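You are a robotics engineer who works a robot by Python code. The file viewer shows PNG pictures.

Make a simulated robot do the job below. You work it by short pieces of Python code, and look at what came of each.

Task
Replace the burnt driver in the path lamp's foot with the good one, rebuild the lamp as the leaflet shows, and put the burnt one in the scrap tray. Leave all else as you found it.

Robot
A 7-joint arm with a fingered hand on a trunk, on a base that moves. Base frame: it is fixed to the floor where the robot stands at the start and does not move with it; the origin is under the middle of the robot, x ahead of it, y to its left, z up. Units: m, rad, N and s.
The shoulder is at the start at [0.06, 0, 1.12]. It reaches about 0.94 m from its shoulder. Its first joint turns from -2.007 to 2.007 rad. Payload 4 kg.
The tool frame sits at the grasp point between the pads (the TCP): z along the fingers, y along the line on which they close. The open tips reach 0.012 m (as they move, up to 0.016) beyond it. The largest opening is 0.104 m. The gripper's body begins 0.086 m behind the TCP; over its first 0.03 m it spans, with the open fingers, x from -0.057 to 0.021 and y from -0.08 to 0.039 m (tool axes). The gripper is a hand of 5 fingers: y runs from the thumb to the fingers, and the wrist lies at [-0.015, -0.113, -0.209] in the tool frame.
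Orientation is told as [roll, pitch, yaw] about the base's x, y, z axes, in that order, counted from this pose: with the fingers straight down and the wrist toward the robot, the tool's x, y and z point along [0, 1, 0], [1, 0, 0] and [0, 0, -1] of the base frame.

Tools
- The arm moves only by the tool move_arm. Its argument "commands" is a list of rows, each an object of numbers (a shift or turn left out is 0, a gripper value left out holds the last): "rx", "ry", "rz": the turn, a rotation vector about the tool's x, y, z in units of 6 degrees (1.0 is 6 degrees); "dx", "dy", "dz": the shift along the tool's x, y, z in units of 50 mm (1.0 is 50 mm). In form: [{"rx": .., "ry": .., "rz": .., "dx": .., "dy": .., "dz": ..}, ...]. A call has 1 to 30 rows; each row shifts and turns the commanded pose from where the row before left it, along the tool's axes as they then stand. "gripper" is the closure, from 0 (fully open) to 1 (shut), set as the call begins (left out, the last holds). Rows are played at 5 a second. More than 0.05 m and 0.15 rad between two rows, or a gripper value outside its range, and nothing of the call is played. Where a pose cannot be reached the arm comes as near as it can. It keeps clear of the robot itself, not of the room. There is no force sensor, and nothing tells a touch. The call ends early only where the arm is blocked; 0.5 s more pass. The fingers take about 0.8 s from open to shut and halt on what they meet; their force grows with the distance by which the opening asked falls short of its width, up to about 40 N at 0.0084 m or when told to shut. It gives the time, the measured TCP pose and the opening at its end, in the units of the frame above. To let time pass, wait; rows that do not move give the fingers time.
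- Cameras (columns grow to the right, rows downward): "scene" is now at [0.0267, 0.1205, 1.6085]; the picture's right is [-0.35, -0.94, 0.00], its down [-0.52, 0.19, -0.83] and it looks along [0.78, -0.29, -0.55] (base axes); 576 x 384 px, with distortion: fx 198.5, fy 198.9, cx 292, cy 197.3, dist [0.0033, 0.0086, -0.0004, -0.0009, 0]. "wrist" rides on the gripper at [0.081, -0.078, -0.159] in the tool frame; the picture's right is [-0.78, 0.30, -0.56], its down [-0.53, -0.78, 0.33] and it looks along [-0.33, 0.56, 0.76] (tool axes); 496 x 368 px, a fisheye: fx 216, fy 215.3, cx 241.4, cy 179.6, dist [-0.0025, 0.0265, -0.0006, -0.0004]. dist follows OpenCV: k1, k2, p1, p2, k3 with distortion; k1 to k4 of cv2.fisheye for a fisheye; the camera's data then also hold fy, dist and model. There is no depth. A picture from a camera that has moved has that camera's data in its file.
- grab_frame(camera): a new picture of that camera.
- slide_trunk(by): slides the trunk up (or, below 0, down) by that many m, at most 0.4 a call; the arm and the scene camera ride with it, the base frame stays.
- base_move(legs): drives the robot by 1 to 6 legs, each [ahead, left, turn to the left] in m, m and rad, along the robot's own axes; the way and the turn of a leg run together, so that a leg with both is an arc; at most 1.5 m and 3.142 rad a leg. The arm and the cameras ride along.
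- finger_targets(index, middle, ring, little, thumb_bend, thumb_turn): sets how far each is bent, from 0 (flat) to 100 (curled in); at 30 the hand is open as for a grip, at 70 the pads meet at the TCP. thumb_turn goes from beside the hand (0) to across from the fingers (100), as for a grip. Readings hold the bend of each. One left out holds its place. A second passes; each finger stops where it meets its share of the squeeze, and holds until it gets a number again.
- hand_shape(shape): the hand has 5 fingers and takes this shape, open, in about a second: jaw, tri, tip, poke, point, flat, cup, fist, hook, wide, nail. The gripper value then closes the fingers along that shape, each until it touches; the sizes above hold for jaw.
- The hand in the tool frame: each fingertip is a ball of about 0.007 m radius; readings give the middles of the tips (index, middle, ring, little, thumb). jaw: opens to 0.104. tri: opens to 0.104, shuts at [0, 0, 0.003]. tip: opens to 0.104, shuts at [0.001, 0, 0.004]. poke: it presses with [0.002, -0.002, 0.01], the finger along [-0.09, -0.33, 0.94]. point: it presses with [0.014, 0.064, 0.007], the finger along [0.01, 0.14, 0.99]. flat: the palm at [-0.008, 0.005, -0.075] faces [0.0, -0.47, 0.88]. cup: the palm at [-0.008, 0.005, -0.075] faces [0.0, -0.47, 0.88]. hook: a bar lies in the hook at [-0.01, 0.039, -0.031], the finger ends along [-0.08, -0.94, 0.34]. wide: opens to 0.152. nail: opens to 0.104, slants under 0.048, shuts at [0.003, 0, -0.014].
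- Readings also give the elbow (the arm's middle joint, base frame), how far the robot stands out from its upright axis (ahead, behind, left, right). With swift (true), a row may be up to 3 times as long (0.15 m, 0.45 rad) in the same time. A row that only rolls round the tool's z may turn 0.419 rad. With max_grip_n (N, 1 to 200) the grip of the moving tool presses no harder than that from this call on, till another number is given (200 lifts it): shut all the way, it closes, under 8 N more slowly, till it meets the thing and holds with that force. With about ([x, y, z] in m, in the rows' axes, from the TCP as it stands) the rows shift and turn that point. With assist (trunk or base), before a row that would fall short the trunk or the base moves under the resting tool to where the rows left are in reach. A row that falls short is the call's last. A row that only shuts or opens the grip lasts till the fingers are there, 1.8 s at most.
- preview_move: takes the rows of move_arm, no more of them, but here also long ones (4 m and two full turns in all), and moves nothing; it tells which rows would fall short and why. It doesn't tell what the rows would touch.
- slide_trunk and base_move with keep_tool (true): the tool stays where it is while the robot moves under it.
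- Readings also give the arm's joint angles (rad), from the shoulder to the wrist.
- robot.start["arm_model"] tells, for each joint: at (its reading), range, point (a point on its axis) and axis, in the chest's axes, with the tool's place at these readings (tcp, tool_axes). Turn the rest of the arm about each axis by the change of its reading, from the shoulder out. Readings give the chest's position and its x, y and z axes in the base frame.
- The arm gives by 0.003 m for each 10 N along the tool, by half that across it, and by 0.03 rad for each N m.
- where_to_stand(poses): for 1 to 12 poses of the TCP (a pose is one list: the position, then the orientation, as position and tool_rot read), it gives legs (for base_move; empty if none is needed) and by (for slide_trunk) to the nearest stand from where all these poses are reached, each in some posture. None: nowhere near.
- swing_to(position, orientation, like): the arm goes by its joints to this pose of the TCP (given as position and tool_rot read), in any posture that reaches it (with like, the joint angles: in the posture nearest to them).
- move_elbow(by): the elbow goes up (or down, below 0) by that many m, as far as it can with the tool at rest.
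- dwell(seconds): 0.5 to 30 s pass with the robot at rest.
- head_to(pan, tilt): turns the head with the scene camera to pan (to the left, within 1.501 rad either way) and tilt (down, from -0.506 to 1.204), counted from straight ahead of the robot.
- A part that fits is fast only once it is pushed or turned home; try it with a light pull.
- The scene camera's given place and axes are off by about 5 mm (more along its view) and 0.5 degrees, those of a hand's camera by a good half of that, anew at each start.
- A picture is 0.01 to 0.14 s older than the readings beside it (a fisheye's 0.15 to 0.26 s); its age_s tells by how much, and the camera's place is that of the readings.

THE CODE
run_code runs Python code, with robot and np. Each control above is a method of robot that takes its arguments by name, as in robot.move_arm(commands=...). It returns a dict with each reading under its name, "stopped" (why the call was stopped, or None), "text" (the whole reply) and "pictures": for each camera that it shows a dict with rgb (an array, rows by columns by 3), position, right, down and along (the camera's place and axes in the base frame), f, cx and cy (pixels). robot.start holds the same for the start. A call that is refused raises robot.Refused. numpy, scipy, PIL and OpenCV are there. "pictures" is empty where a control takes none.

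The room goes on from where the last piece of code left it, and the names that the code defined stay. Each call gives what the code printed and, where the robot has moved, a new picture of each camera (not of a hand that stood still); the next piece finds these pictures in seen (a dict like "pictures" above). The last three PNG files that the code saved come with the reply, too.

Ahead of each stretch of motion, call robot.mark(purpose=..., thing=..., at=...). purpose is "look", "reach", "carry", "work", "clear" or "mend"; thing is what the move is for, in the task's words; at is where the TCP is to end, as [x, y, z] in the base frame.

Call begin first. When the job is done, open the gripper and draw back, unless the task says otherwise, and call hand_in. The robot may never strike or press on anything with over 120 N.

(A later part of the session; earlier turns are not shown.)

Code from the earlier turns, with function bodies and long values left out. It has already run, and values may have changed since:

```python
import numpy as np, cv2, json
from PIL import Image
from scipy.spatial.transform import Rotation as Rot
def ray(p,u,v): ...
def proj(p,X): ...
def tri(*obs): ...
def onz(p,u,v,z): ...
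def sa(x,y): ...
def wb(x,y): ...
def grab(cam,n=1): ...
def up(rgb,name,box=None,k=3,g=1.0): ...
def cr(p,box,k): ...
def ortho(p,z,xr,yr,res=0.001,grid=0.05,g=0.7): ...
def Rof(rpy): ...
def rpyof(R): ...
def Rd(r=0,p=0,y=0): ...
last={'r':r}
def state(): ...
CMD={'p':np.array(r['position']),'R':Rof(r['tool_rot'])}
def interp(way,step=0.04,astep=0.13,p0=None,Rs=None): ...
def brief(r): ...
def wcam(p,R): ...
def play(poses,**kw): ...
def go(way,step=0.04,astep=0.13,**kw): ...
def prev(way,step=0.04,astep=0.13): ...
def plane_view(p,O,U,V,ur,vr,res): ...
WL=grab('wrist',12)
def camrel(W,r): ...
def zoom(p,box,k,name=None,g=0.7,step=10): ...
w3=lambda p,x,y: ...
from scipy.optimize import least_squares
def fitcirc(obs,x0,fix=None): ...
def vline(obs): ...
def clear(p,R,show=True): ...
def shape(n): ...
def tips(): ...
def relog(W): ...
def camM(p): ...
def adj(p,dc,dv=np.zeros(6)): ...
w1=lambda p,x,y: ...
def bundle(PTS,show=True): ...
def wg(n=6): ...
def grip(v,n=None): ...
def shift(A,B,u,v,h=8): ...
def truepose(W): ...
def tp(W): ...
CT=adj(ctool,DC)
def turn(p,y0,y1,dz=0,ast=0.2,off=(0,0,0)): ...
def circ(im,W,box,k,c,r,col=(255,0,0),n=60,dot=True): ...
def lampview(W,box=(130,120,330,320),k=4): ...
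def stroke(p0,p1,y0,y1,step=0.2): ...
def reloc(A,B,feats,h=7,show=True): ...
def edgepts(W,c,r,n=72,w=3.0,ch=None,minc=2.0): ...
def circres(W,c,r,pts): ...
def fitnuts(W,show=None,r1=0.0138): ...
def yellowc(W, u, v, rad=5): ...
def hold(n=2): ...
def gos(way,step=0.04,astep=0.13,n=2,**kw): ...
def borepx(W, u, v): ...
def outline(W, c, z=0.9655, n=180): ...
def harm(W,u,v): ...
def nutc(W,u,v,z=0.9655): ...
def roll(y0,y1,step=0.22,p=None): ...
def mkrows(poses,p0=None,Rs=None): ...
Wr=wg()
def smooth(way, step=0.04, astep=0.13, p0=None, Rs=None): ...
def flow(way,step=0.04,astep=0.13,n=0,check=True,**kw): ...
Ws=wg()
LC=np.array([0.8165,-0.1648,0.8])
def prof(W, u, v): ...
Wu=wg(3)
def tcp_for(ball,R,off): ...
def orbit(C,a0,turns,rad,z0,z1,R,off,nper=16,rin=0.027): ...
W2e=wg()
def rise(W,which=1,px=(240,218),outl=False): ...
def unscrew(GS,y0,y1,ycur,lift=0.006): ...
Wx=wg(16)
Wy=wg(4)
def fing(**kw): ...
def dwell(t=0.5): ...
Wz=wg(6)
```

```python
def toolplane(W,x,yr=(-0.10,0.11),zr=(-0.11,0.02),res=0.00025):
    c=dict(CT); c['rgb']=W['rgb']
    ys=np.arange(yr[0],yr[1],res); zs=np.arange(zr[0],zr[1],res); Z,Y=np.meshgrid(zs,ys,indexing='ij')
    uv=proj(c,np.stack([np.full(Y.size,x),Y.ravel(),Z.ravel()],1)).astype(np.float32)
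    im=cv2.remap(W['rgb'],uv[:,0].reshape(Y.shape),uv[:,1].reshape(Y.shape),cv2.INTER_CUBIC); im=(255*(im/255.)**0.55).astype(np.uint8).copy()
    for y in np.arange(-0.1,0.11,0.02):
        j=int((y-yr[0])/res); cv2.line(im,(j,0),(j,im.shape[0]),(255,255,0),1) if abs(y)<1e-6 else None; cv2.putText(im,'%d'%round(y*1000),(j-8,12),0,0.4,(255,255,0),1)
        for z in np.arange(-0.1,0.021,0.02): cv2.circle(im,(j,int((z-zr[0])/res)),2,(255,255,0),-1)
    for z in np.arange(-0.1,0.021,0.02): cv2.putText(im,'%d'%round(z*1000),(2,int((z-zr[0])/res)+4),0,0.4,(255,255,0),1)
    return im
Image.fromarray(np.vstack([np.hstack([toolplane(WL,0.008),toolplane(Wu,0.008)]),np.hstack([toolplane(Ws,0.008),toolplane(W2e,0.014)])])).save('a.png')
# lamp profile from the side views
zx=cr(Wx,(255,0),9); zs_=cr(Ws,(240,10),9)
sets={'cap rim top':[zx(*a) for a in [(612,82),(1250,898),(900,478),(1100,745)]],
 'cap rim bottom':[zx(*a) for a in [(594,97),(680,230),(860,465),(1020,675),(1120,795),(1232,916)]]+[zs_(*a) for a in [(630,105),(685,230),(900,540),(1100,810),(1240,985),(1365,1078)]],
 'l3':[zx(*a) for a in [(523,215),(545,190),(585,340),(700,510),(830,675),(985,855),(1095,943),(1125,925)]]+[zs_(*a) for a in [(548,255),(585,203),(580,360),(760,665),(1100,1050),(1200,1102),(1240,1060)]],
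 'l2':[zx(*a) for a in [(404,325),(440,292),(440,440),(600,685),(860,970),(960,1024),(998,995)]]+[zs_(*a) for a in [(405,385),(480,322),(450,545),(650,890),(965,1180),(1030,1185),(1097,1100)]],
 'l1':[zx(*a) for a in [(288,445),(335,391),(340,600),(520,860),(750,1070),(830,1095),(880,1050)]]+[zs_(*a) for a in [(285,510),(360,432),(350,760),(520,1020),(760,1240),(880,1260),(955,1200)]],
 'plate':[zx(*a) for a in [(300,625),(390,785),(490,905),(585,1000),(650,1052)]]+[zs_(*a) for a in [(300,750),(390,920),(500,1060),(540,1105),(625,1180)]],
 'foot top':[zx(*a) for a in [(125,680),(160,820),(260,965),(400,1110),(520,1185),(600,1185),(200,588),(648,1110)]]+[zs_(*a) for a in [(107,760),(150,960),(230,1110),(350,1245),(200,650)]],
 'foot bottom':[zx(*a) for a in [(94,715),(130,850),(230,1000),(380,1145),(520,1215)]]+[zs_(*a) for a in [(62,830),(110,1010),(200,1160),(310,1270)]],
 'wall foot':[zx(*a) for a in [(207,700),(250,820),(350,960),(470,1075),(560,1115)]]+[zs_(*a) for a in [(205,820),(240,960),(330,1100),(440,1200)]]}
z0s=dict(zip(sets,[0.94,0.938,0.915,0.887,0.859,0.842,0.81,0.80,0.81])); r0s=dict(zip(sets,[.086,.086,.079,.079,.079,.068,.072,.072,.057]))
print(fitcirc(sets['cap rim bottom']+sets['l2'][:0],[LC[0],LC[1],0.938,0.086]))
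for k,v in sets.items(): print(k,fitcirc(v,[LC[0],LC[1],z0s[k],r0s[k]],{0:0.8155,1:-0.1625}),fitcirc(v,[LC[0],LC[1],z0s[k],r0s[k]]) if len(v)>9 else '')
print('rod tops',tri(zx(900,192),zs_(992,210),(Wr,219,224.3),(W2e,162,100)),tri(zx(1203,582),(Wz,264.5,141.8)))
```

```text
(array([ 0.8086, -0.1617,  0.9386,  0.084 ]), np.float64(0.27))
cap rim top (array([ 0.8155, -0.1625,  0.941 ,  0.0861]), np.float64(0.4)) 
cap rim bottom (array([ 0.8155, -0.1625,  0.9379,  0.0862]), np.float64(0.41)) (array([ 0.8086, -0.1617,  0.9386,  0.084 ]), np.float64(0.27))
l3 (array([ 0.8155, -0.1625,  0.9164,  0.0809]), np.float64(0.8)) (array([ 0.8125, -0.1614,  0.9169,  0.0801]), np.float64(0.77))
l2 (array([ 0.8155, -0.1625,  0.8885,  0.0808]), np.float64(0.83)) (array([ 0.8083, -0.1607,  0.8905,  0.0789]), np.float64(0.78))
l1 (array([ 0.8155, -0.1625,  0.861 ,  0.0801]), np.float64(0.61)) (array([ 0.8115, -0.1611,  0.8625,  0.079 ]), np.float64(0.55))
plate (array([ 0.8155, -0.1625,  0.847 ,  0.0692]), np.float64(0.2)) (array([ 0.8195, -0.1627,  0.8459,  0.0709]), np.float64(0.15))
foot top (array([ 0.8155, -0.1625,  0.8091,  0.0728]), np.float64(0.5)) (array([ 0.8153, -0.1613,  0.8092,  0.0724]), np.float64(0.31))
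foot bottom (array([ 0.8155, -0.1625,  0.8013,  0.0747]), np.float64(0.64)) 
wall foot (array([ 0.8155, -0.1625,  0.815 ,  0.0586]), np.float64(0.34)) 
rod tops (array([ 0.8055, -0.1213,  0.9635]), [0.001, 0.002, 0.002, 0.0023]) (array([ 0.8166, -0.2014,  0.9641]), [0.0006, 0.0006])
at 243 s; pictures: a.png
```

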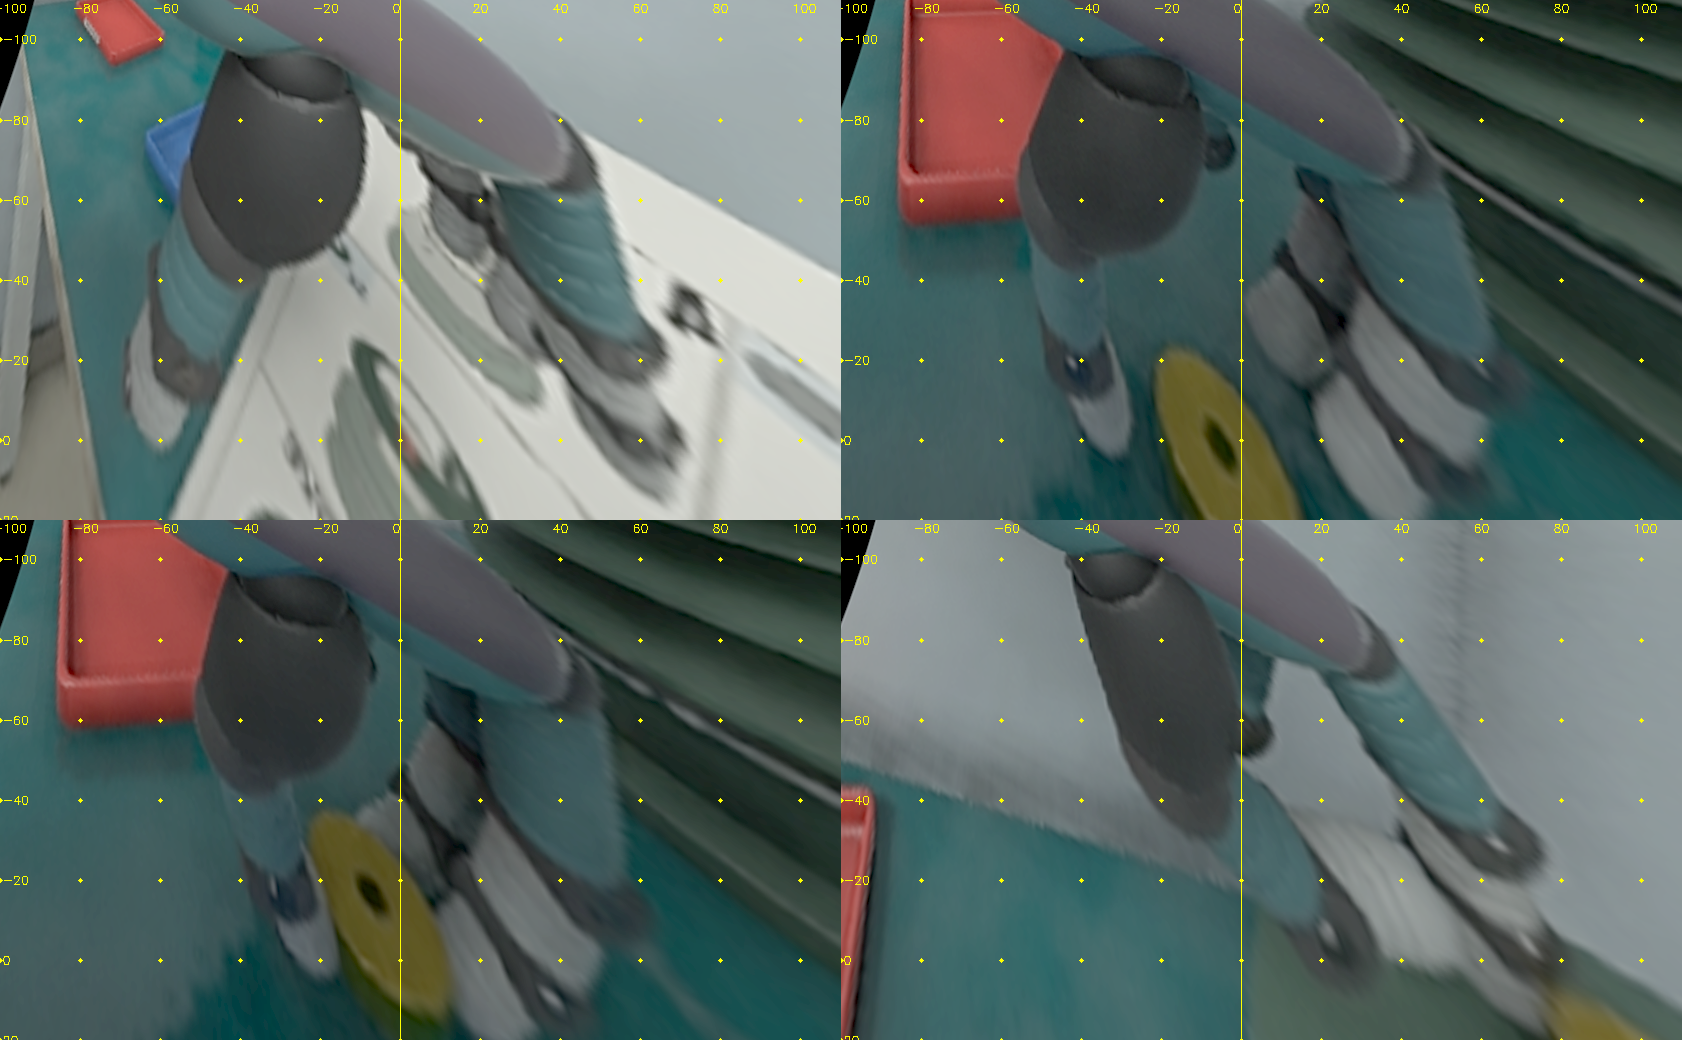

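```python
AM=robot.start['arm_model']; Q0=np.array(AM['at']); AP=np.array(AM['point']); AX=np.array(AM['axis']); AX/=np.linalg.norm(AX,axis=1)[:,None]; QR=np.array(AM['range'])
T0=np.array(AM['tcp']); TR0=np.array(AM['tool_axes']).T
def fk(q,chest):
    R=np.eye(3); t=np.zeros(3); pts=[]
    for i in range(7):
        pts.append(R@AP[i]+t)
        Ri=Rot.from_rotvec(AX[i]*(q[i]-Q0[i])).as_matrix()
        t=R@(AP[i]-Ri@AP[i])+t; R=R@Ri
    c=np.array(chest); return R@T0+t+c,R@TR0,np.array(pts)+c
r=last['r']; p_,R_,pts=fk(r['joint angles'],r['chest position']); print(p_.round(4),r['position'],np.degrees(rpyof(R_)).round(1),pts[3].round(3),r['elbow'],r['chest position'],r['trunk travel left (down, up)'])
def ik(p,R,chest,q0,wq=0.002):
    def f(q):
        a,B,_=fk(q,chest); return np.r_[(a-p)*10,Rot.from_matrix(B@R.T).as_rotvec(),wq*(q-q0)]
    so=least_squares(f,np.clip(q0,QR[:,0]+0.03,QR[:,1]-0.03),bounds=(QR[:,0]+0.02,QR[:,1]-0.02))
    return so.x,np.linalg.norm(so.fun[:6])
def Rplate(az,pitch):
    a,pt=np.radians(az),np.radians(pitch); h=np.array([np.cos(a),np.sin(a),0]); u=np.array([0,0,1.])
    z=h*np.cos(pt)+u*np.sin(pt); y=h*np.sin(pt)-u*np.cos(pt); return np.array([np.cross(y,z),y,z]).T
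def platepose(C,az,pitch=17,rr=0.0648,dz=0.0016,tip=(0,0.028,0.004)):
    R=Rplate(az,pitch); a=np.radians(az); h=np.array([np.cos(a),np.sin(a),0])
    return np.array(C)-h*rr+[0,0,dz]-R@np.array(tip),R
CAPC=np.array([0.8165,-0.1645,0.9378]); CAPP=np.array([0.446,-0.206,0.800])
rng=np.random.default_rng(0)
def sols(p,R,chest,n=25):
    out=[]
    for i in range(n):
        q,e=ik(p,R,chest,rng.uniform(QR[:,0],QR[:,1])*0.8)
        if e<0.003 and not any(np.abs(q-o).max()<0.45 for o in out): out.append(q)
    return sorted(out,key=lambda q:fk(q,chest)[2][3][1])
for chest in ([0.123,-0.06,1.12],[-0.06,-0.06,1.12]):
    for nm,C in (('lamp',CAPC),('park',CAPP)):
        p,R=platepose(C,12); print(chest,nm,p.round(3),np.degrees(rpyof(R)).round(1))
        for q in sols(p,R,chest): pts=fk(q,chest)[2]; print('    ',q.round(2),'elbow',pts[3].round(2),'wrist',pts[5].round(2))
pz=[list(p)+list(rpyof(R)) for p,R in (platepose(CAPC,12),platepose(CAPP,12))]
print(robot.where_to_stand(poses=[[float(a) for a in b] for b in pz])['text'])
```

```text
[ 0.6615 -0.1467  1.0199] [0.6612, -0.1477, 1.0191] [  0.4  -0.4 -10.1] [0.308 0.002 1.44 ] [0.3071, 0.0016, 1.4399] [0.1221, -0.0591, 1.1192] [-0.7, 0.29]
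[0.123, -0.06, 1.12] lamp [ 0.741 -0.18   0.965] [180.  73.  12.]
     [ 1.46  1.71  1.32  2.    0.27 -0.4   1.16] elbow [ 0.22 -0.4   1.07] wrist [ 0.51 -0.21  1.01]
     [ 1.49  1.85  1.4   2.   -2.68  0.45 -2.29] elbow [ 0.21 -0.4   1.02] wrist [ 0.51 -0.21  1.01]
     [ 1.3   1.33  1.04  2.    2.71  0.44 -0.93] elbow [ 0.27 -0.39  1.2 ] wrist [ 0.51 -0.21  1.01]
     [ 1.18  1.17  0.87  2.   -0.62 -0.54  2.57] elbow [ 0.31 -0.36  1.26] wrist [ 0.51 -0.21  1.01]
     [0.71 0.89 0.3  2.   2.38 0.86 0.01] elbow [ 0.39 -0.24  1.34] wrist [ 0.51 -0.21  1.01]
     [ 0.3   0.87 -0.16  2.   -0.72 -1.08 -2.85] elbow [ 0.44 -0.14  1.35] wrist [ 0.51 -0.21  1.01]
     [-0.12  1.01 -0.65  2.    2.55  1.3   0.6 ] elbow [ 0.48 -0.03  1.3 ] wrist [ 0.51 -0.21  1.01]
     [-0.61  2.34 -1.72  2.   -2.84  1.55  2.  ] elbow [0.39 0.09 0.88] wrist [ 0.51 -0.21  1.01]
     [-0.45  1.39 -1.09  2.   -0.35 -1.53 -2.1 ] elbow [0.49 0.09 1.18] wrist [ 0.51 -0.21  1.01]
[0.123, -0.06, 1.12] park [ 0.371 -0.222  0.827] [180.  73.  12.]
     [ 1.89  1.36  0.07  2.2   1.26  0.99 -0.4 ] elbow [ 0.08 -0.39  1.19] wrist [ 0.14 -0.26  0.87]
     [ 1.09  1.53 -0.47  2.2   1.71  1.79 -0.47] elbow [ 0.34 -0.37  1.13] wrist [ 0.14 -0.26  0.87]
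     [ 0.99  1.58 -0.53  2.2  -1.37 -1.9   2.69] elbow [ 0.37 -0.35  1.12] wrist [ 0.14 -0.26  0.87]
     [-1.87  2.69  0.36  2.2   1.42 -1.83 -1.45] elbow [0.14 0.09 0.81] wrist [ 0.14 -0.26  0.87]
     [-1.93  2.67  0.4   2.2  -1.71  1.8   1.7 ] elbow [0.13 0.09 0.81] wrist [ 0.14 -0.26  0.87]
[-0.06, -0.06, 1.12] lamp [ 0.741 -0.18   0.965] [180.  73.  12.]
     [ 0.95  1.58  1.26  1.36  0.34 -0.19  1.35] elbow [ 0.2  -0.35  1.12] wrist [ 0.51 -0.21  1.01]
     [ 0.9   1.46  1.1   1.36 -0.21 -0.18  2.07] elbow [ 0.21 -0.33  1.16] wrist [ 0.51 -0.21  1.01]
     [ 0.98  1.95  1.72  1.36  0.87 -0.43  0.32] elbow [ 0.18 -0.33  0.99] wrist [ 0.51 -0.21  1.01]
     [ 0.83  1.35  0.92  1.36  2.51  0.24 -0.47] elbow [ 0.23 -0.31  1.2 ] wrist [ 0.51 -0.21  1.01]
     [ 0.75  1.27  0.77  1.36 -0.8  -0.31  2.98] elbow [ 0.24 -0.29  1.23] wrist [ 0.51 -0.21  1.01]
     [ 0.6   1.16  0.5   1.36 -0.88 -0.44 -2.98] elbow [ 0.26 -0.24  1.26] wrist [ 0.51 -0.21  1.01]
     [0.6  1.16 0.49 1.36 2.26 0.44 0.16] elbow [ 0.26 -0.24  1.26] wrist [ 0.51 -0.21  1.01]
     [0.3  1.09 0.   1.36 2.31 0.66 0.52] elbow [ 0.3  -0.15  1.28] wrist [ 0.51 -0.21  1.01]
     [ 0.06  1.13 -0.36  1.36 -0.73 -0.81 -2.4 ] elbow [ 0.32 -0.08  1.27] wrist [ 0.51 -0.21  1.01]
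     [-0.2   1.3  -0.83  1.36 -0.55 -0.99 -2.09] elbow [0.33 0.01 1.21] wrist [ 0.51 -0.21  1.01]
     [-0.36  2.08 -1.91  1.36  0.11 -1.18 -1.2 ] elbow [0.29 0.05 0.95] wrist [ 0.51 -0.21  1.01]
     [-0.37  1.59 -1.28  1.36  2.84  1.13  1.4 ] elbow [0.33 0.07 1.11] wrist [ 0.51 -0.21  1.01]
[-0.06, -0.06, 1.12] park [ 0.371 -0.222  0.827] [180.  73.  12.]
     [ 1.93  1.72  0.73  2.11  1.72  0.32 -0.69] elbow [-0.12 -0.38  1.07] wrist [ 0.14 -0.26  0.87]
     [ 1.93  1.72  0.73  2.11 -1.42 -0.32  2.45] elbow [-0.12 -0.38  1.07] wrist [ 0.14 -0.26  0.87]
     [ 0.83  1.31 -0.09  2.11 -1.03 -1.44  2.93] elbow [ 0.23 -0.31  1.21] wrist [ 0.14 -0.26  0.87]
     [ 0.73  1.33 -0.18  2.11  2.17  1.53 -0.15] elbow [ 0.25 -0.29  1.2 ] wrist [ 0.14 -0.26  0.87]
     [ 0.29  1.49 -0.51  2.11 -0.67 -1.87 -2.98] elbow [ 0.33 -0.16  1.15] wrist [ 0.14 -0.26  0.87]
     [-0.6   2.31 -0.93  2.11  0.55 -1.95 -1.75] elbow [0.21 0.09 0.88] wrist [ 0.14 -0.26  0.87]
     [-0.8   2.49 -0.91  2.11 -2.41  1.82  1.58] elbow [0.15 0.09 0.84] wrist [ 0.14 -0.26  0.87]
legs: []
by: 0.0
at 243 s; pictures: scene, wrist
```

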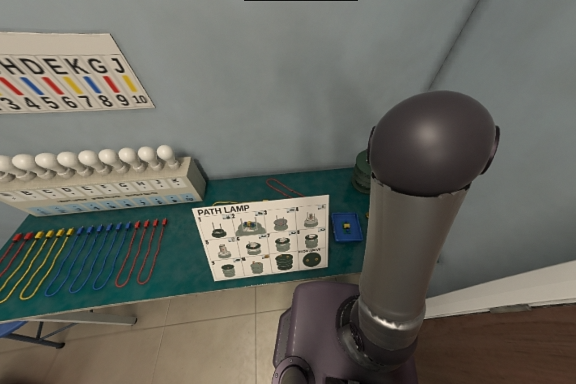

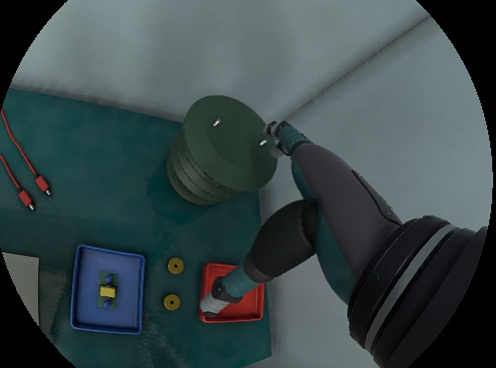

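```python
def jointpath(q0,q1,chest,pend=None,Rend=None,ast=0.135,step=0.04):
    ss=np.linspace(0,1,200); PS=[fk(q0+(q1-q0)*s_,chest)[:2] for s_ in ss]
    e0=CMD['p']-PS[0][0]; E0=Rot.from_matrix(CMD['R']@PS[0][1].T).as_rotvec()
    e1=(pend-PS[-1][0]) if pend is not None else np.zeros(3); E1=Rot.from_matrix(Rend@PS[-1][1].T).as_rotvec() if Rend is not None else np.zeros(3)
    PS=[(p+e0*(1-s_)+e1*s_,Rot.from_rotvec(E0*(1-s_)+E1*s_).as_matrix()@R) for s_,(p,R) in zip(ss,PS)]
    d=[max(np.linalg.norm(PS[i+1][0]-PS[i][0])/step,Rot.from_matrix(PS[i][1].T@PS[i+1][1]).magnitude()/ast) for i in range(199)]
    t=np.r_[0,np.cumsum(d)]; n=int(np.ceil(t[-1]))
    return [PS[int(np.argmin(np.abs(t-t[-1]*i/n)))] for i in range(1,n+1)]
chest=np.array(last['r']['chest position']); qn=np.array(last['r']['joint angles'])
PG,RG=platepose(CAPC,12)
dslope=np.array([np.cos(np.radians(12))*np.cos(np.radians(24)),np.sin(np.radians(12))*np.cos(np.radians(24)),np.sin(np.radians(24))])
PRE=PG-dslope*0.055+[0,0,0.0]
q1,e=ik(PRE,RG,chest,np.array([0.4,0.85,-0.05,2.1,2.4,1.1,0.2]),0.01); print(q1.round(2),e,fk(q1,chest)[2][3].round(2),PRE)
ps=jointpath(qn,q1,chest,PRE,RG)
for p,R in ps[::3]:
    tipsW=[p+R@np.array(a) for a in [(0.009,0.034,0.004),(0,-0.034,0.003),(0.081,-0.078,-0.159)]]
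    print(p.round(3),[ (round(float(np.hypot(*(t-LC)[:2])),3),round(float(t[2]),3)) for t in tipsW],round(clear(p,R,False),3))
print(len(ps),robot.preview_move(commands=mkrows(ps))['text'])
```

```text
[ 0.45  0.91 -0.09  2.1   2.37  1.16  0.16] 1.7113569460910783e-05 [ 0.43 -0.18  1.34] [ 0.69221987 -0.19091656  0.94263653]
[ 0.656 -0.141  1.006] [(0.127, 1.001), (0.196, 1.004), (0.237, 1.175)] 0.142
[ 0.651 -0.115  0.973] [(0.139, 0.966), (0.206, 0.977), (0.212, 1.163)] 0.153
[ 0.652 -0.096  0.954] [(0.145, 0.942), (0.209, 0.965), (0.19, 1.147)] 0.169
[ 0.66  -0.087  0.944] [(0.143, 0.927), (0.202, 0.962), (0.181, 1.123)] 0.164
[ 0.673 -0.091  0.941] [(0.134, 0.919), (0.183, 0.965), (0.193, 1.093)] 0.139
[ 0.685 -0.111  0.942] [(0.119, 0.915), (0.155, 0.972), (0.226, 1.055)] 0.102
[ 0.693 -0.144  0.943] [(0.107, 0.914), (0.132, 0.976), (0.267, 1.015)] 0.076
[ 0.692 -0.191  0.943] [(0.114, 0.911), (0.134, 0.976), (0.312, 0.971)] 0.063
22 every row is in reach
fingertips at the last pose, as now bent (base frame): [[0.702, -0.201, 0.846], [0.708, -0.176, 0.852], [0.694, -0.157, 0.846], [0.668, -0.14, 0.856], [0.663, -0.198, 1.014]]
at 243 s; pictures: scene, wrist
```

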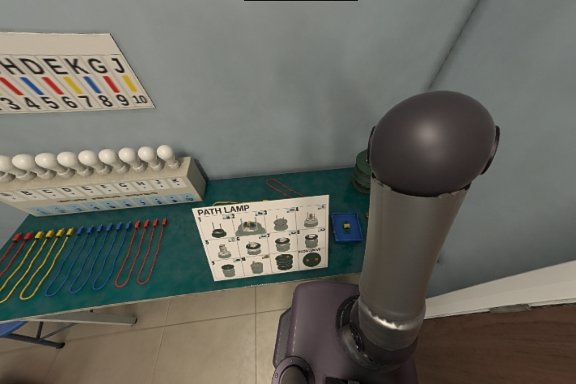

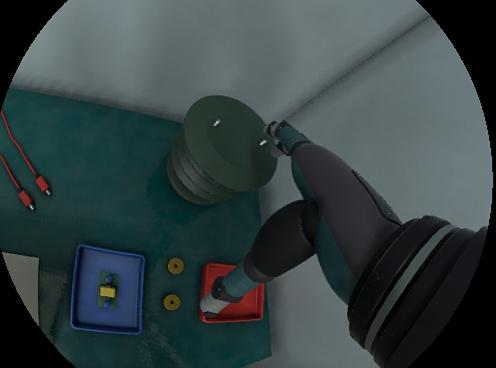

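```python
n=len(ps); p0=CMD['p'].copy()
ps=[(p0+(PRE-p0)*(i+1)/n+np.array([-0.02,0.02,0])*np.sin(np.pi*(i+1)/n),R) for i,(p,R) in enumerate(ps)]
print(min(np.hypot(*(p+R@np.array(a)-LC)[:2]) for p,R in ps for a in [(0.009,0.034,0.004),(0,-0.034,0.003),(0.009,0.05,-0.03)]),min(clear(p,R,False) for p,R in ps))
t=robot.preview_move(commands=mkrows(ps))['text']; print(t[:60])
if t.startswith('every'):
    robot.mark(purpose="reach",thing="cap",at=PRE.tolist())
    shape('tri')
    r=play(ps+[ps[-1]]*3,gripper=0.6,max_grip_n=30); tips()
    Wc1=wg(8); tp(Wc1); up(Wc1['rgb'],'a.png',None,3,0.6)
```

```text
0.10713364470933005 0.04742024124704562
every row is in reach
fingertips at the last pose, as now be
tri 0.1041 [30.0, 30.0, 91.0, 92.0, 30.0, 97.0] [[0.0094, 0.0586, 0.0038], [-0.0087, 0.0599, 0.0046], [-0.0255, -0.007, -0.0489], [-0.036, -0.0083, -0.0555], [-0.0005, -0.0606, 0.0019]]
t 250.1 pos [0.6936, -0.191, 0.9419] rpy [-179.8   72.9   12. ] open 0.0397 stopped None
   q [0.291, 0.932, -0.255, 2.098, 2.421, 1.253, 0.253] elbow [0.4533, -0.1396, 1.3297] bend [54.0, 54.0, 95.0, 96.0, 54.0, 100.0]
   err mm [ 1.4 -0.1 -0.7] deg [ 0.08 -0.1  -0.16]
tips [[0.0087, 0.0276, 0.0031], [-0.0088, 0.0278, 0.0043], [-0.0248, -0.007, -0.0553], [-0.0376, -0.0085, -0.0616], [0.0006, -0.0285, 0.0025]] open 0.0397
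true [ 0.6943 -0.1912  0.9435] [-179.54   72.92   12.27] minus cmd [ 2.1 -0.3  0.9]
at 250 s; pictures: scene, wrist, a.png
```

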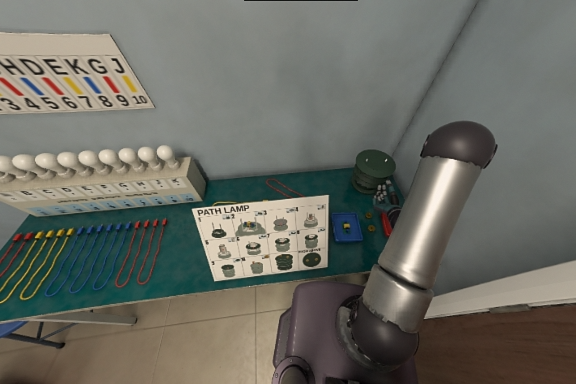

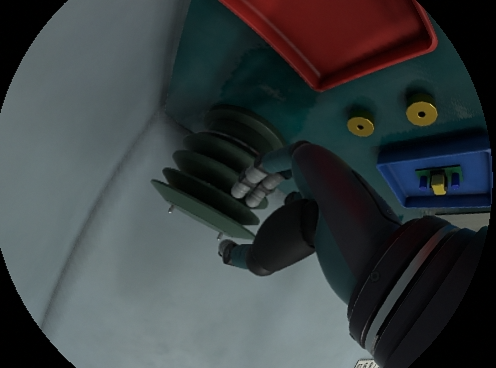

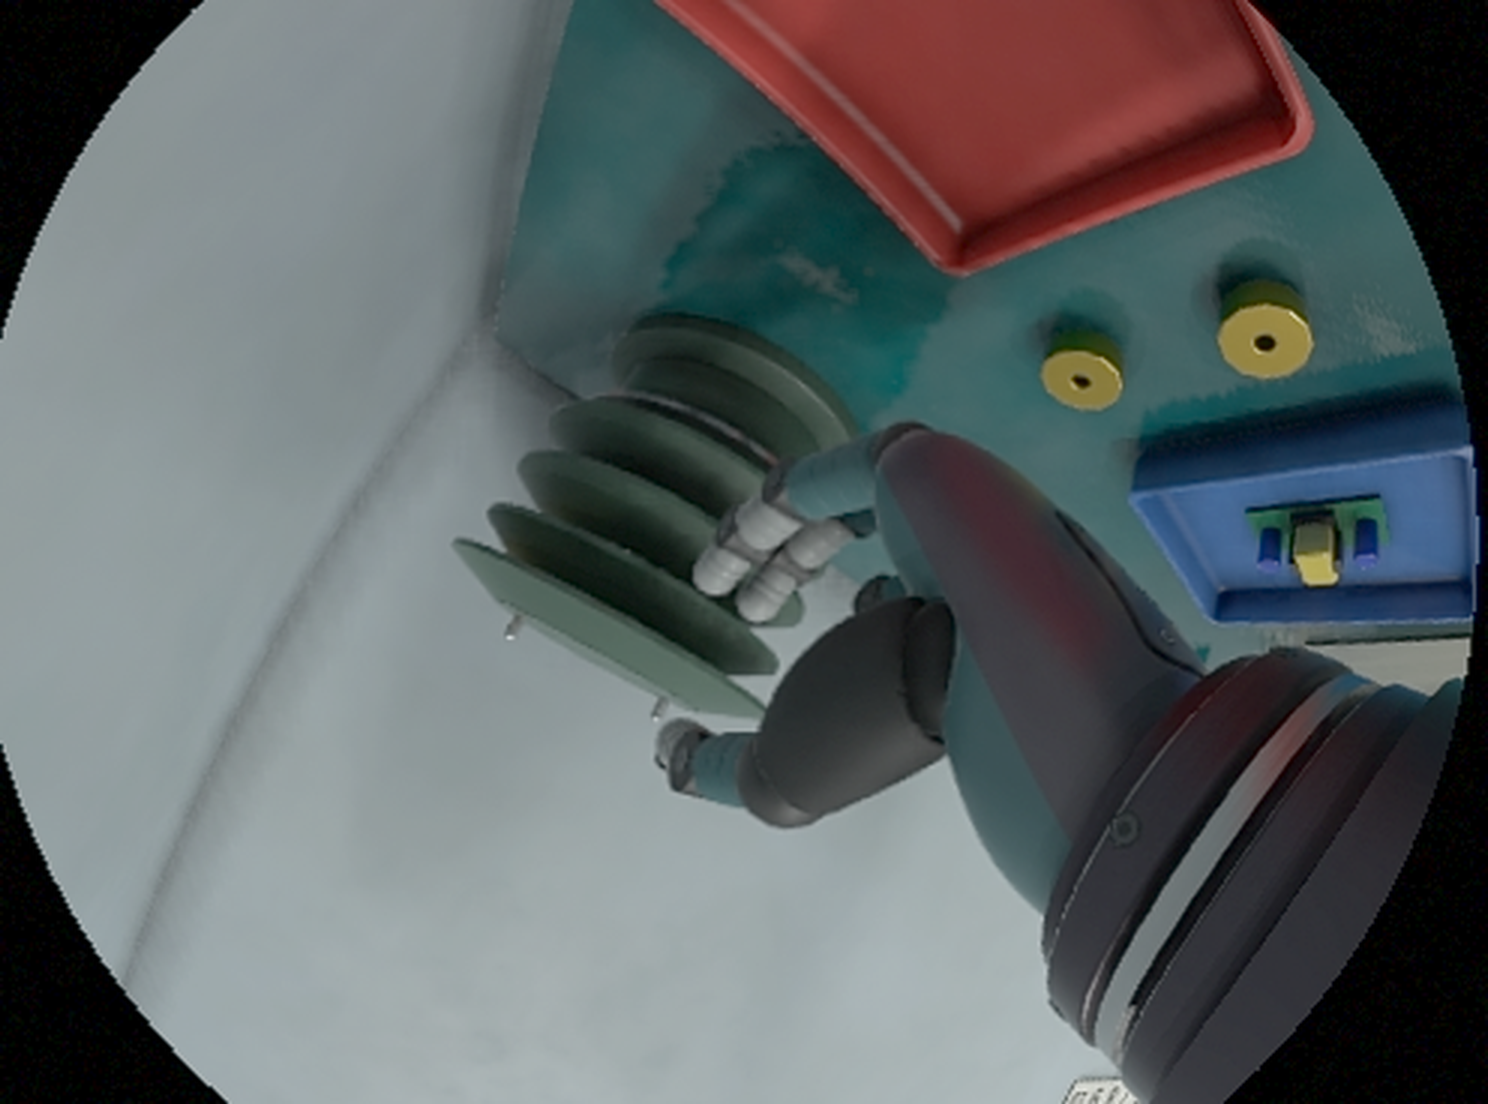

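```python
def vview(W,target,half=0.11,size=1100,upv=(0,0,1),g=0.55,aspect=1.0):
    o=np.array(W['position']); a=np.array(target,float)-o; D=np.linalg.norm(a); a/=D
    rt=np.cross(a,upv); rt/=np.linalg.norm(rt); dn=np.cross(a,rt); f=size/2/(half/D); H=int(size*aspect)
    uu,vv=np.meshgrid(np.arange(size)-size/2,np.arange(H)-H/2)
    X=o+a+(uu.ravel()[:,None]*rt+vv.ravel()[:,None]*dn)/f
    uv=proj(W,X).astype(np.float32)
    rgb=(255*(W['rgb']/255.)**g).astype(np.uint8)
    im=cv2.remap(rgb,uv[:,0].reshape(uu.shape),uv[:,1].reshape(uu.shape),cv2.INTER_CUBIC)
    return dict(rgb=im,position=o,right=rt,down=dn,along=a,f=f,fy=f,cx=size/2,cy=H/2,dist=np.zeros(5),model='radial')
def dots(V,P,col=(255,0,0),rad=1):
    for u,v in proj(V,P):
        if abs(u)<5000 and abs(v)<5000: cv2.circle(V['rgb'],(int(round(u)),int(round(v))),rad,col,-1)
def ring(c,r,n=90,R=np.eye(3)):
    th=np.linspace(0,2*np.pi,n,endpoint=False); return np.array(c)+np.stack([r*np.cos(th),r*np.sin(th),0*th],1)@R.T
def balls(V,W,col=(0,255,255)):
    p,R=truepose(W)
    for f in last['r']['fingertips']:
        X=p+R@np.array(f); u,v=proj(V,X)[0]; cv2.circle(V['rgb'],(int(u),int(v)),int(V['f']*0.007/np.linalg.norm(X-V['position'])),col,1)
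def save(V,name='a.png'): Image.fromarray(V['rgb'] if isinstance(V,dict) else np.hstack([v['rgb'] for v in V])).save(name)
ROD1=np.array([0.8097,-0.1230,0.9635]); ROD2=np.array([0.8233,-0.2060,0.9635])
V=vview(Wc1,(0.79,-0.165,0.91),0.13,1400,aspect=0.75)
for r_,z_ in [(0.086,0.941),(0.086,0.9378),(0.0565,0.953),(0.080,0.9165),(0.080,0.8885),(0.080,0.861),(0.0725,0.809)]: dots(V,ring((CAPC[0],CAPC[1],z_),r_))
dots(V,[ROD1,ROD2],(0,0,255),3); balls(V,Wc1); save(V)
```

```text
at 250 s; pictures: a.png
```

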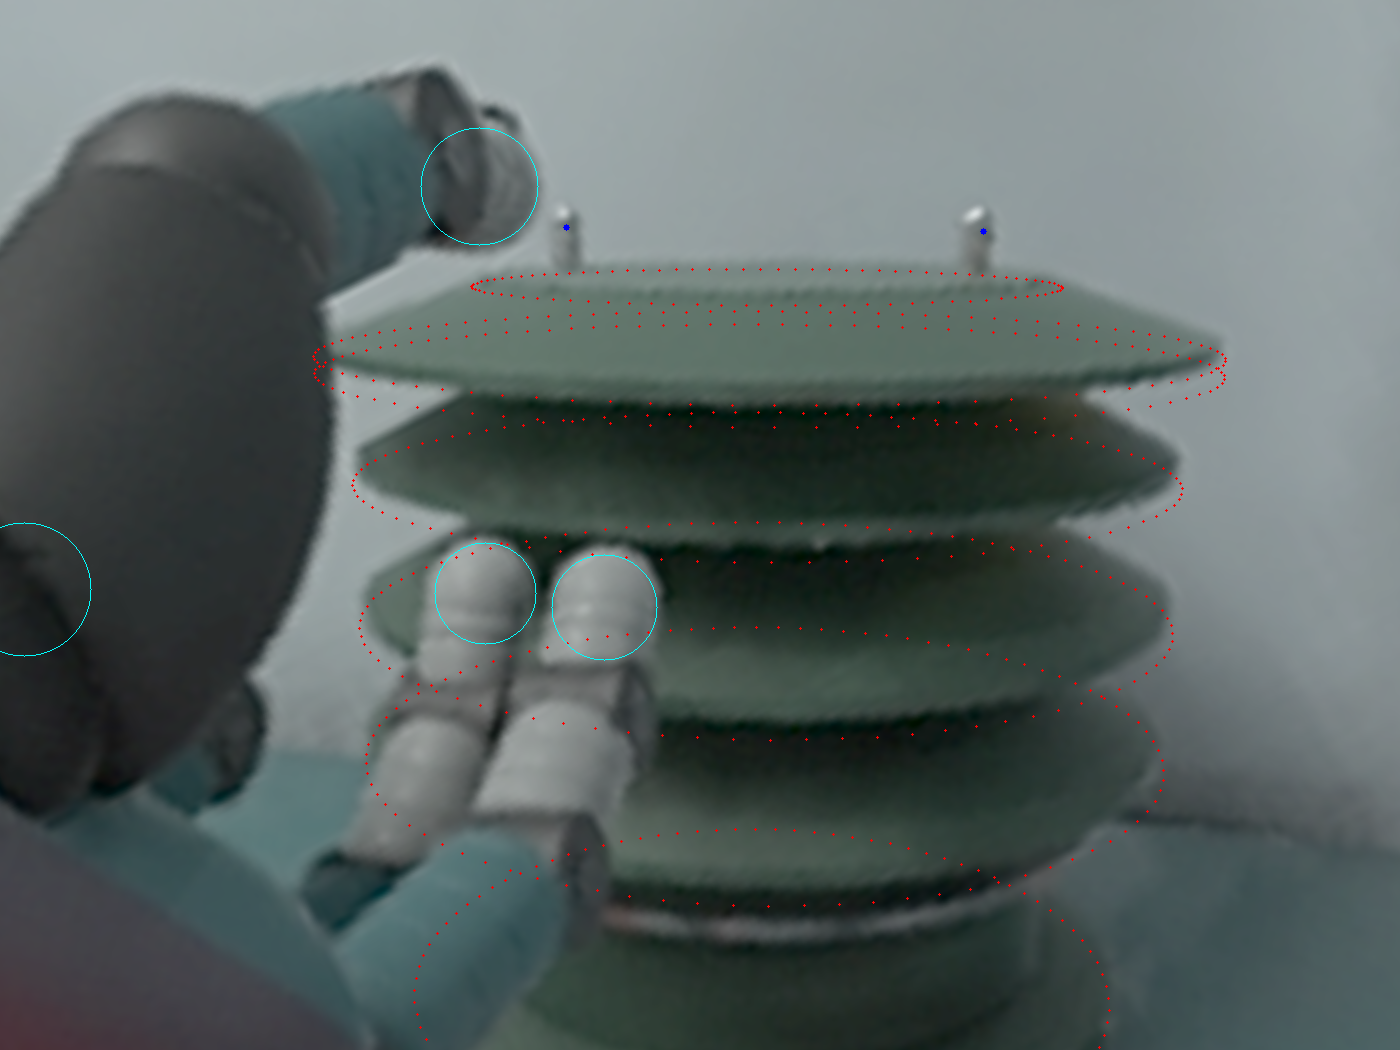

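```python
PG2=PG+[-0.0005,0,0.0025]
robot.mark(purpose="reach",thing="cap",at=PG2.tolist())
r=gos([(PG2-dslope*0.03+[0,0,-0.001],RG,0.015),(PG2,RG,0.008)],n=3); tips()
Wc2=wg(8); tp(Wc2)
V=vview(Wc2,(0.79,-0.165,0.93),0.12,1400,aspect=0.6)
for r_,z_ in [(0.086,0.9408),(0.0565,0.955),(0.080,0.9195)]: dots(V,ring((CAPC[0],CAPC[1],z_),r_))
dots(V,[ROD1,ROD2],(0,0,255),3); balls(V,Wc2); save(V)
```

```text
t 251.9 pos [0.7322, -0.1817, 0.9631] rpy [-178.9   74.7   12.9] open 0.0415 stopped None
   q [0.229, 0.859, -0.246, 2.023, 2.423, 1.087, 0.351] elbow [0.44, -0.1209, 1.351] bend [54.0, 55.0, 95.0, 96.0, 54.0, 100.0]
   err mm [-8.7 -1.2 -4.4] deg [-0.06  1.74 -0.19]
tips [[0.0087, 0.0276, 0.0031], [-0.0087, 0.027, 0.0028], [-0.0248, -0.007, -0.0553], [-0.0376, -0.0085, -0.0616], [0.0006, -0.0285, 0.0025]] open 0.0415
true [ 0.735  -0.1828  0.9643] [-178.39   74.69   13.32] minus cmd [-5.8 -2.3 -3.2]
at 252 s; pictures: scene, wrist, a.png
```

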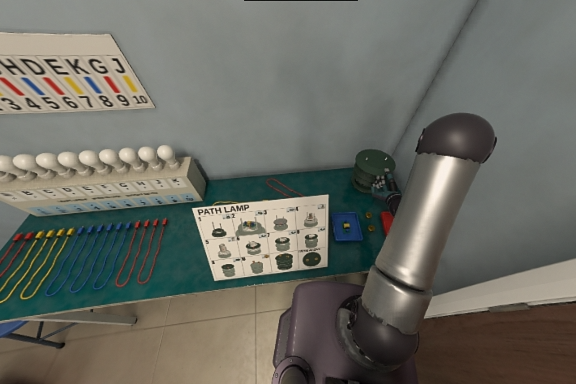

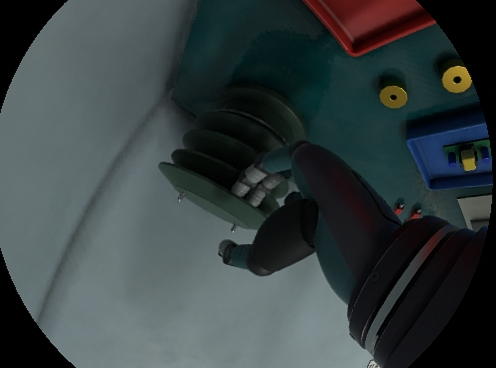

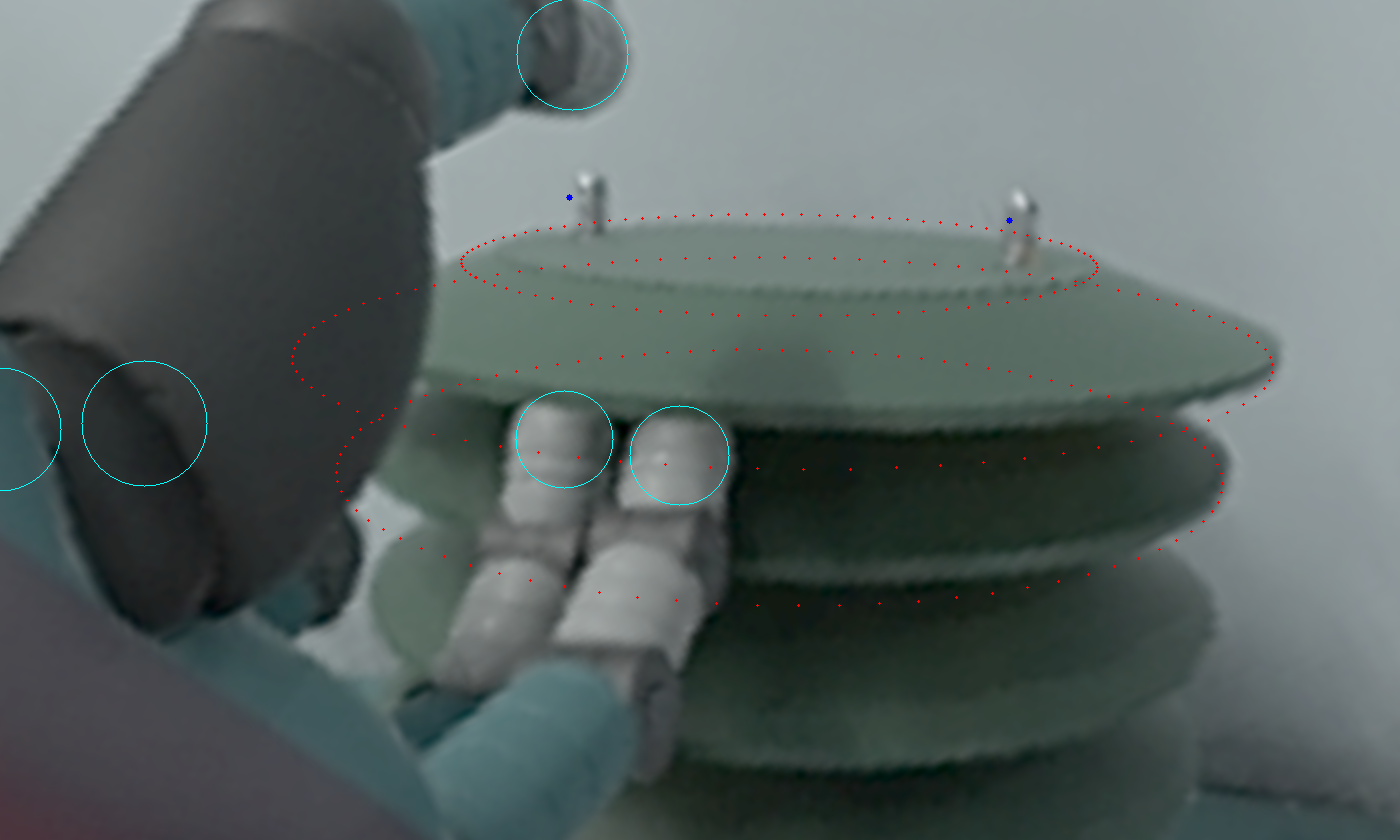

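```python
robot.mark(purpose="mend",thing="cap",at=(PG2-dslope*0.016).tolist())
r=gos([(PG2-dslope*0.016+[0,0,-0.001],RG,0.008)],n=3); tips()
Wc3=wg(8); tp(Wc3)
Vs=[]
for W in (Wc2,Wc3):
    V=vview(W,(0.79,-0.165,0.89),0.115,800,aspect=1.1)
    for r_,z_ in [(0.086,0.9408),(0.0565,0.955),(0.080,0.9195),(0.0725,0.812)]: dots(V,ring((CAPC[0],CAPC[1],z_),r_))
    dots(V,[ROD1,ROD2],(0,0,255),3); Vs.append(V)
save(Vs)
for W,a,b in [(Wc1,(360.3,126.8),(421.5,114)),(Wc2,(393.3,97),(457,79))]:
    print(onz(W,*borepx(W,*a),0.814),onz(W,*borepx(W,*b),0.814))
print(last['r']['chest position'],last['r']['robot x, y, heading'])
```

```text
t 253.4 pos [0.7273, -0.1844, 0.9603] rpy [-179.9   72.9   12. ] open 0.0409 stopped None
   q [0.244, 0.881, -0.243, 2.039, 2.438, 1.148, 0.316] elbow [0.4449, -0.1253, 1.3405] bend [54.0, 54.0, 95.0, 96.0, 54.0, 100.0]
   err mm [ 0.7 -0.9  0.3] deg [ 0.06 -0.05 -0.17]
tips [[0.0087, 0.0276, 0.0031], [-0.0087, 0.0277, 0.0041], [-0.0248, -0.007, -0.0553], [-0.0376, -0.0085, -0.0616], [0.0006, -0.0285, 0.0025]] open 0.0409
true [ 0.7282 -0.1839  0.9615] [-179.7    72.96   12.05] minus cmd [ 1.6 -0.4  1.5]
[ 0.6251 -0.1564  0.814 ] [ 0.5605 -0.1637  0.814 ]
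[ 0.6232 -0.1598  0.814 ] [ 0.5594 -0.1669  0.814 ]
[0.1239, -0.0594, 1.1214] [0.123, -0.0606, 0.001]
at 253 s; pictures: scene, wrist, a.png
```

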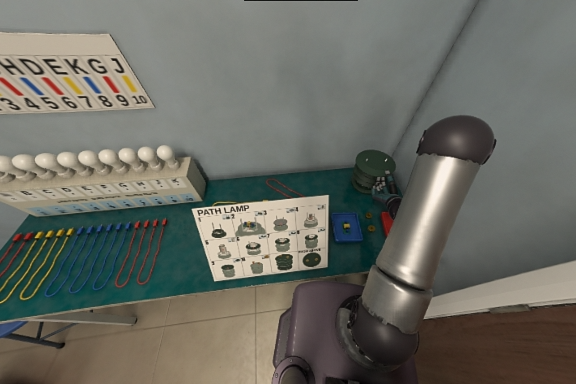

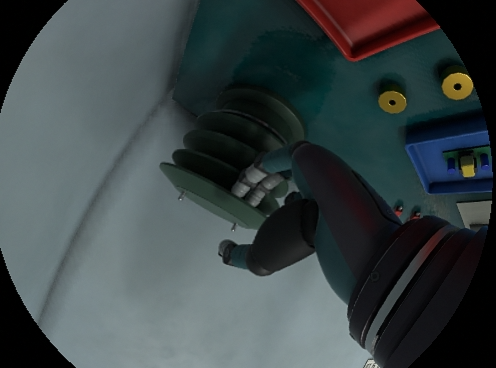

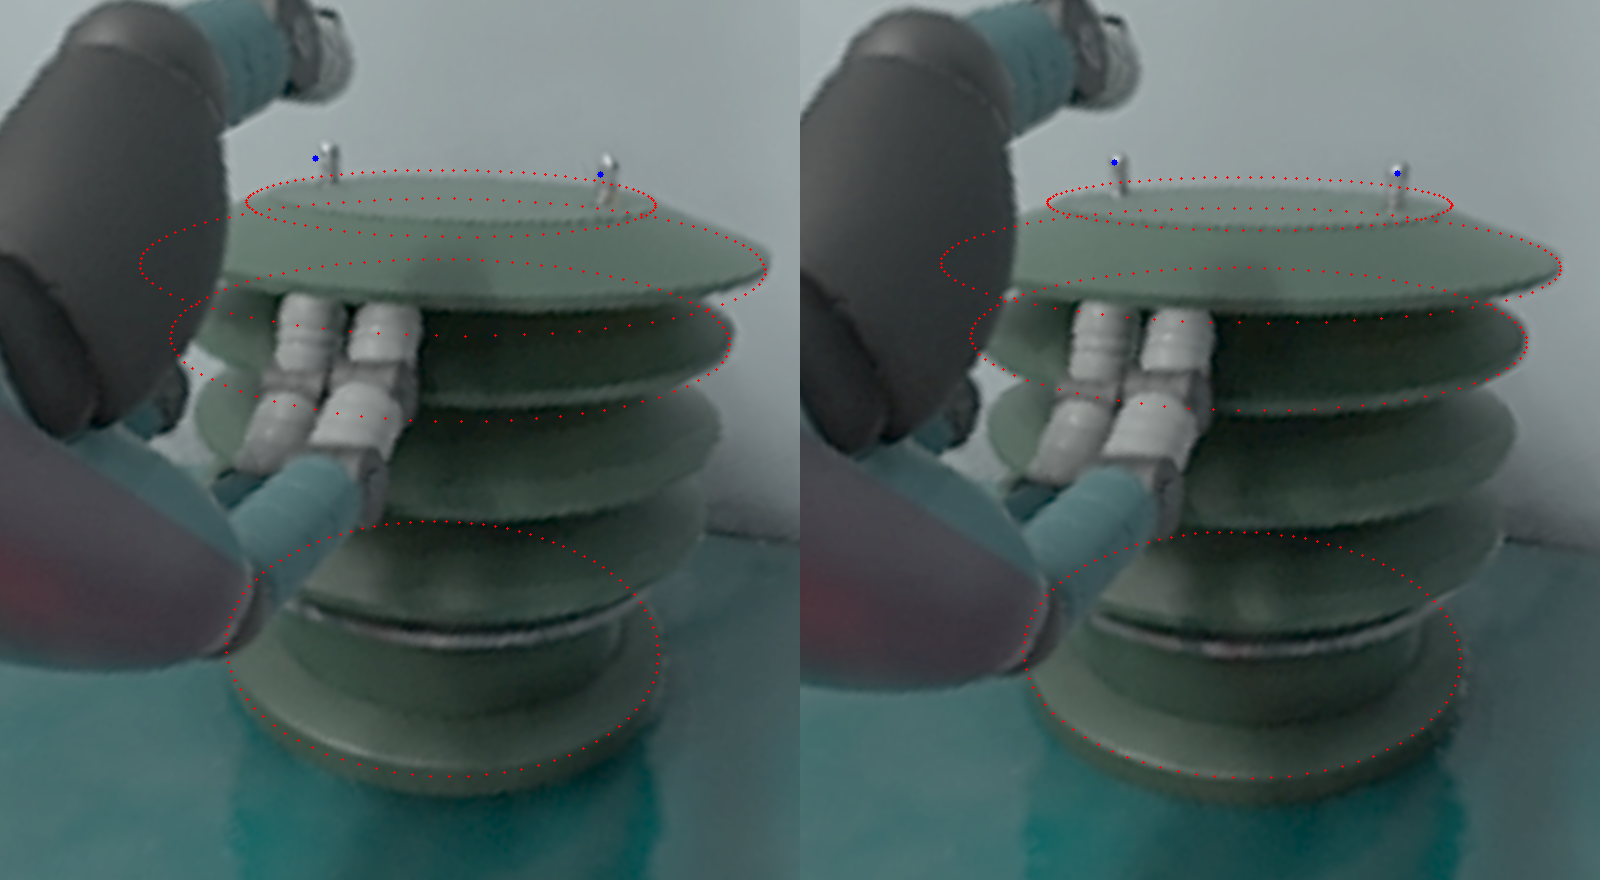

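```python
hin=np.array([np.cos(np.radians(12)),np.sin(np.radians(12)),0])
P3=CMD['p'].copy()
robot.mark(purpose="reach",thing="cap",at=(P3+hin*0.008+[0,0,-0.0015]).tolist())
r=gos([(P3+hin*0.002+[0,0,-0.002],RG,0.004),(P3+hin*0.007+[0,0,-0.0015],RG,0.003)],n=3); tips()
Wc4=wg(8); tp(Wc4)
Vs=[]
for W in (Wc3,Wc4):
    V=vview(W,(0.76,-0.165,0.935),0.085,800,aspect=0.8)
    for r_,z_ in [(0.086,0.9408),(0.0565,0.955),(0.080,0.9195)]: dots(V,ring((CAPC[0],CAPC[1],z_),r_))
    dots(V,[ROD1,ROD2],(0,0,255),3); balls(V,W); Vs.append(V)
save(Vs)
```

```text
t 255.1 pos [0.7301, -0.1818, 0.9571] rpy [-179.6   73.7   12.1] open 0.0408 stopped None
   q [0.241, 0.888, -0.241, 2.026, 2.438, 1.129, 0.321] elbow [0.4437, -0.1237, 1.3406] bend [54.0, 55.0, 95.0, 96.0, 54.0, 100.0]
   err mm [-3.3  0.3 -1.4] deg [-0.05  0.75 -0.22]
tips [[0.0087, 0.0276, 0.0031], [-0.0091, 0.0262, 0.0039], [-0.0248, -0.007, -0.0553], [-0.0376, -0.0085, -0.0616], [0.0006, -0.0285, 0.0025]] open 0.0408
true [ 0.7311 -0.1837  0.9587] [-179.22   73.57   12.45] minus cmd [-2.3 -1.6  0.2]
at 255 s; pictures: scene, wrist, a.png
```

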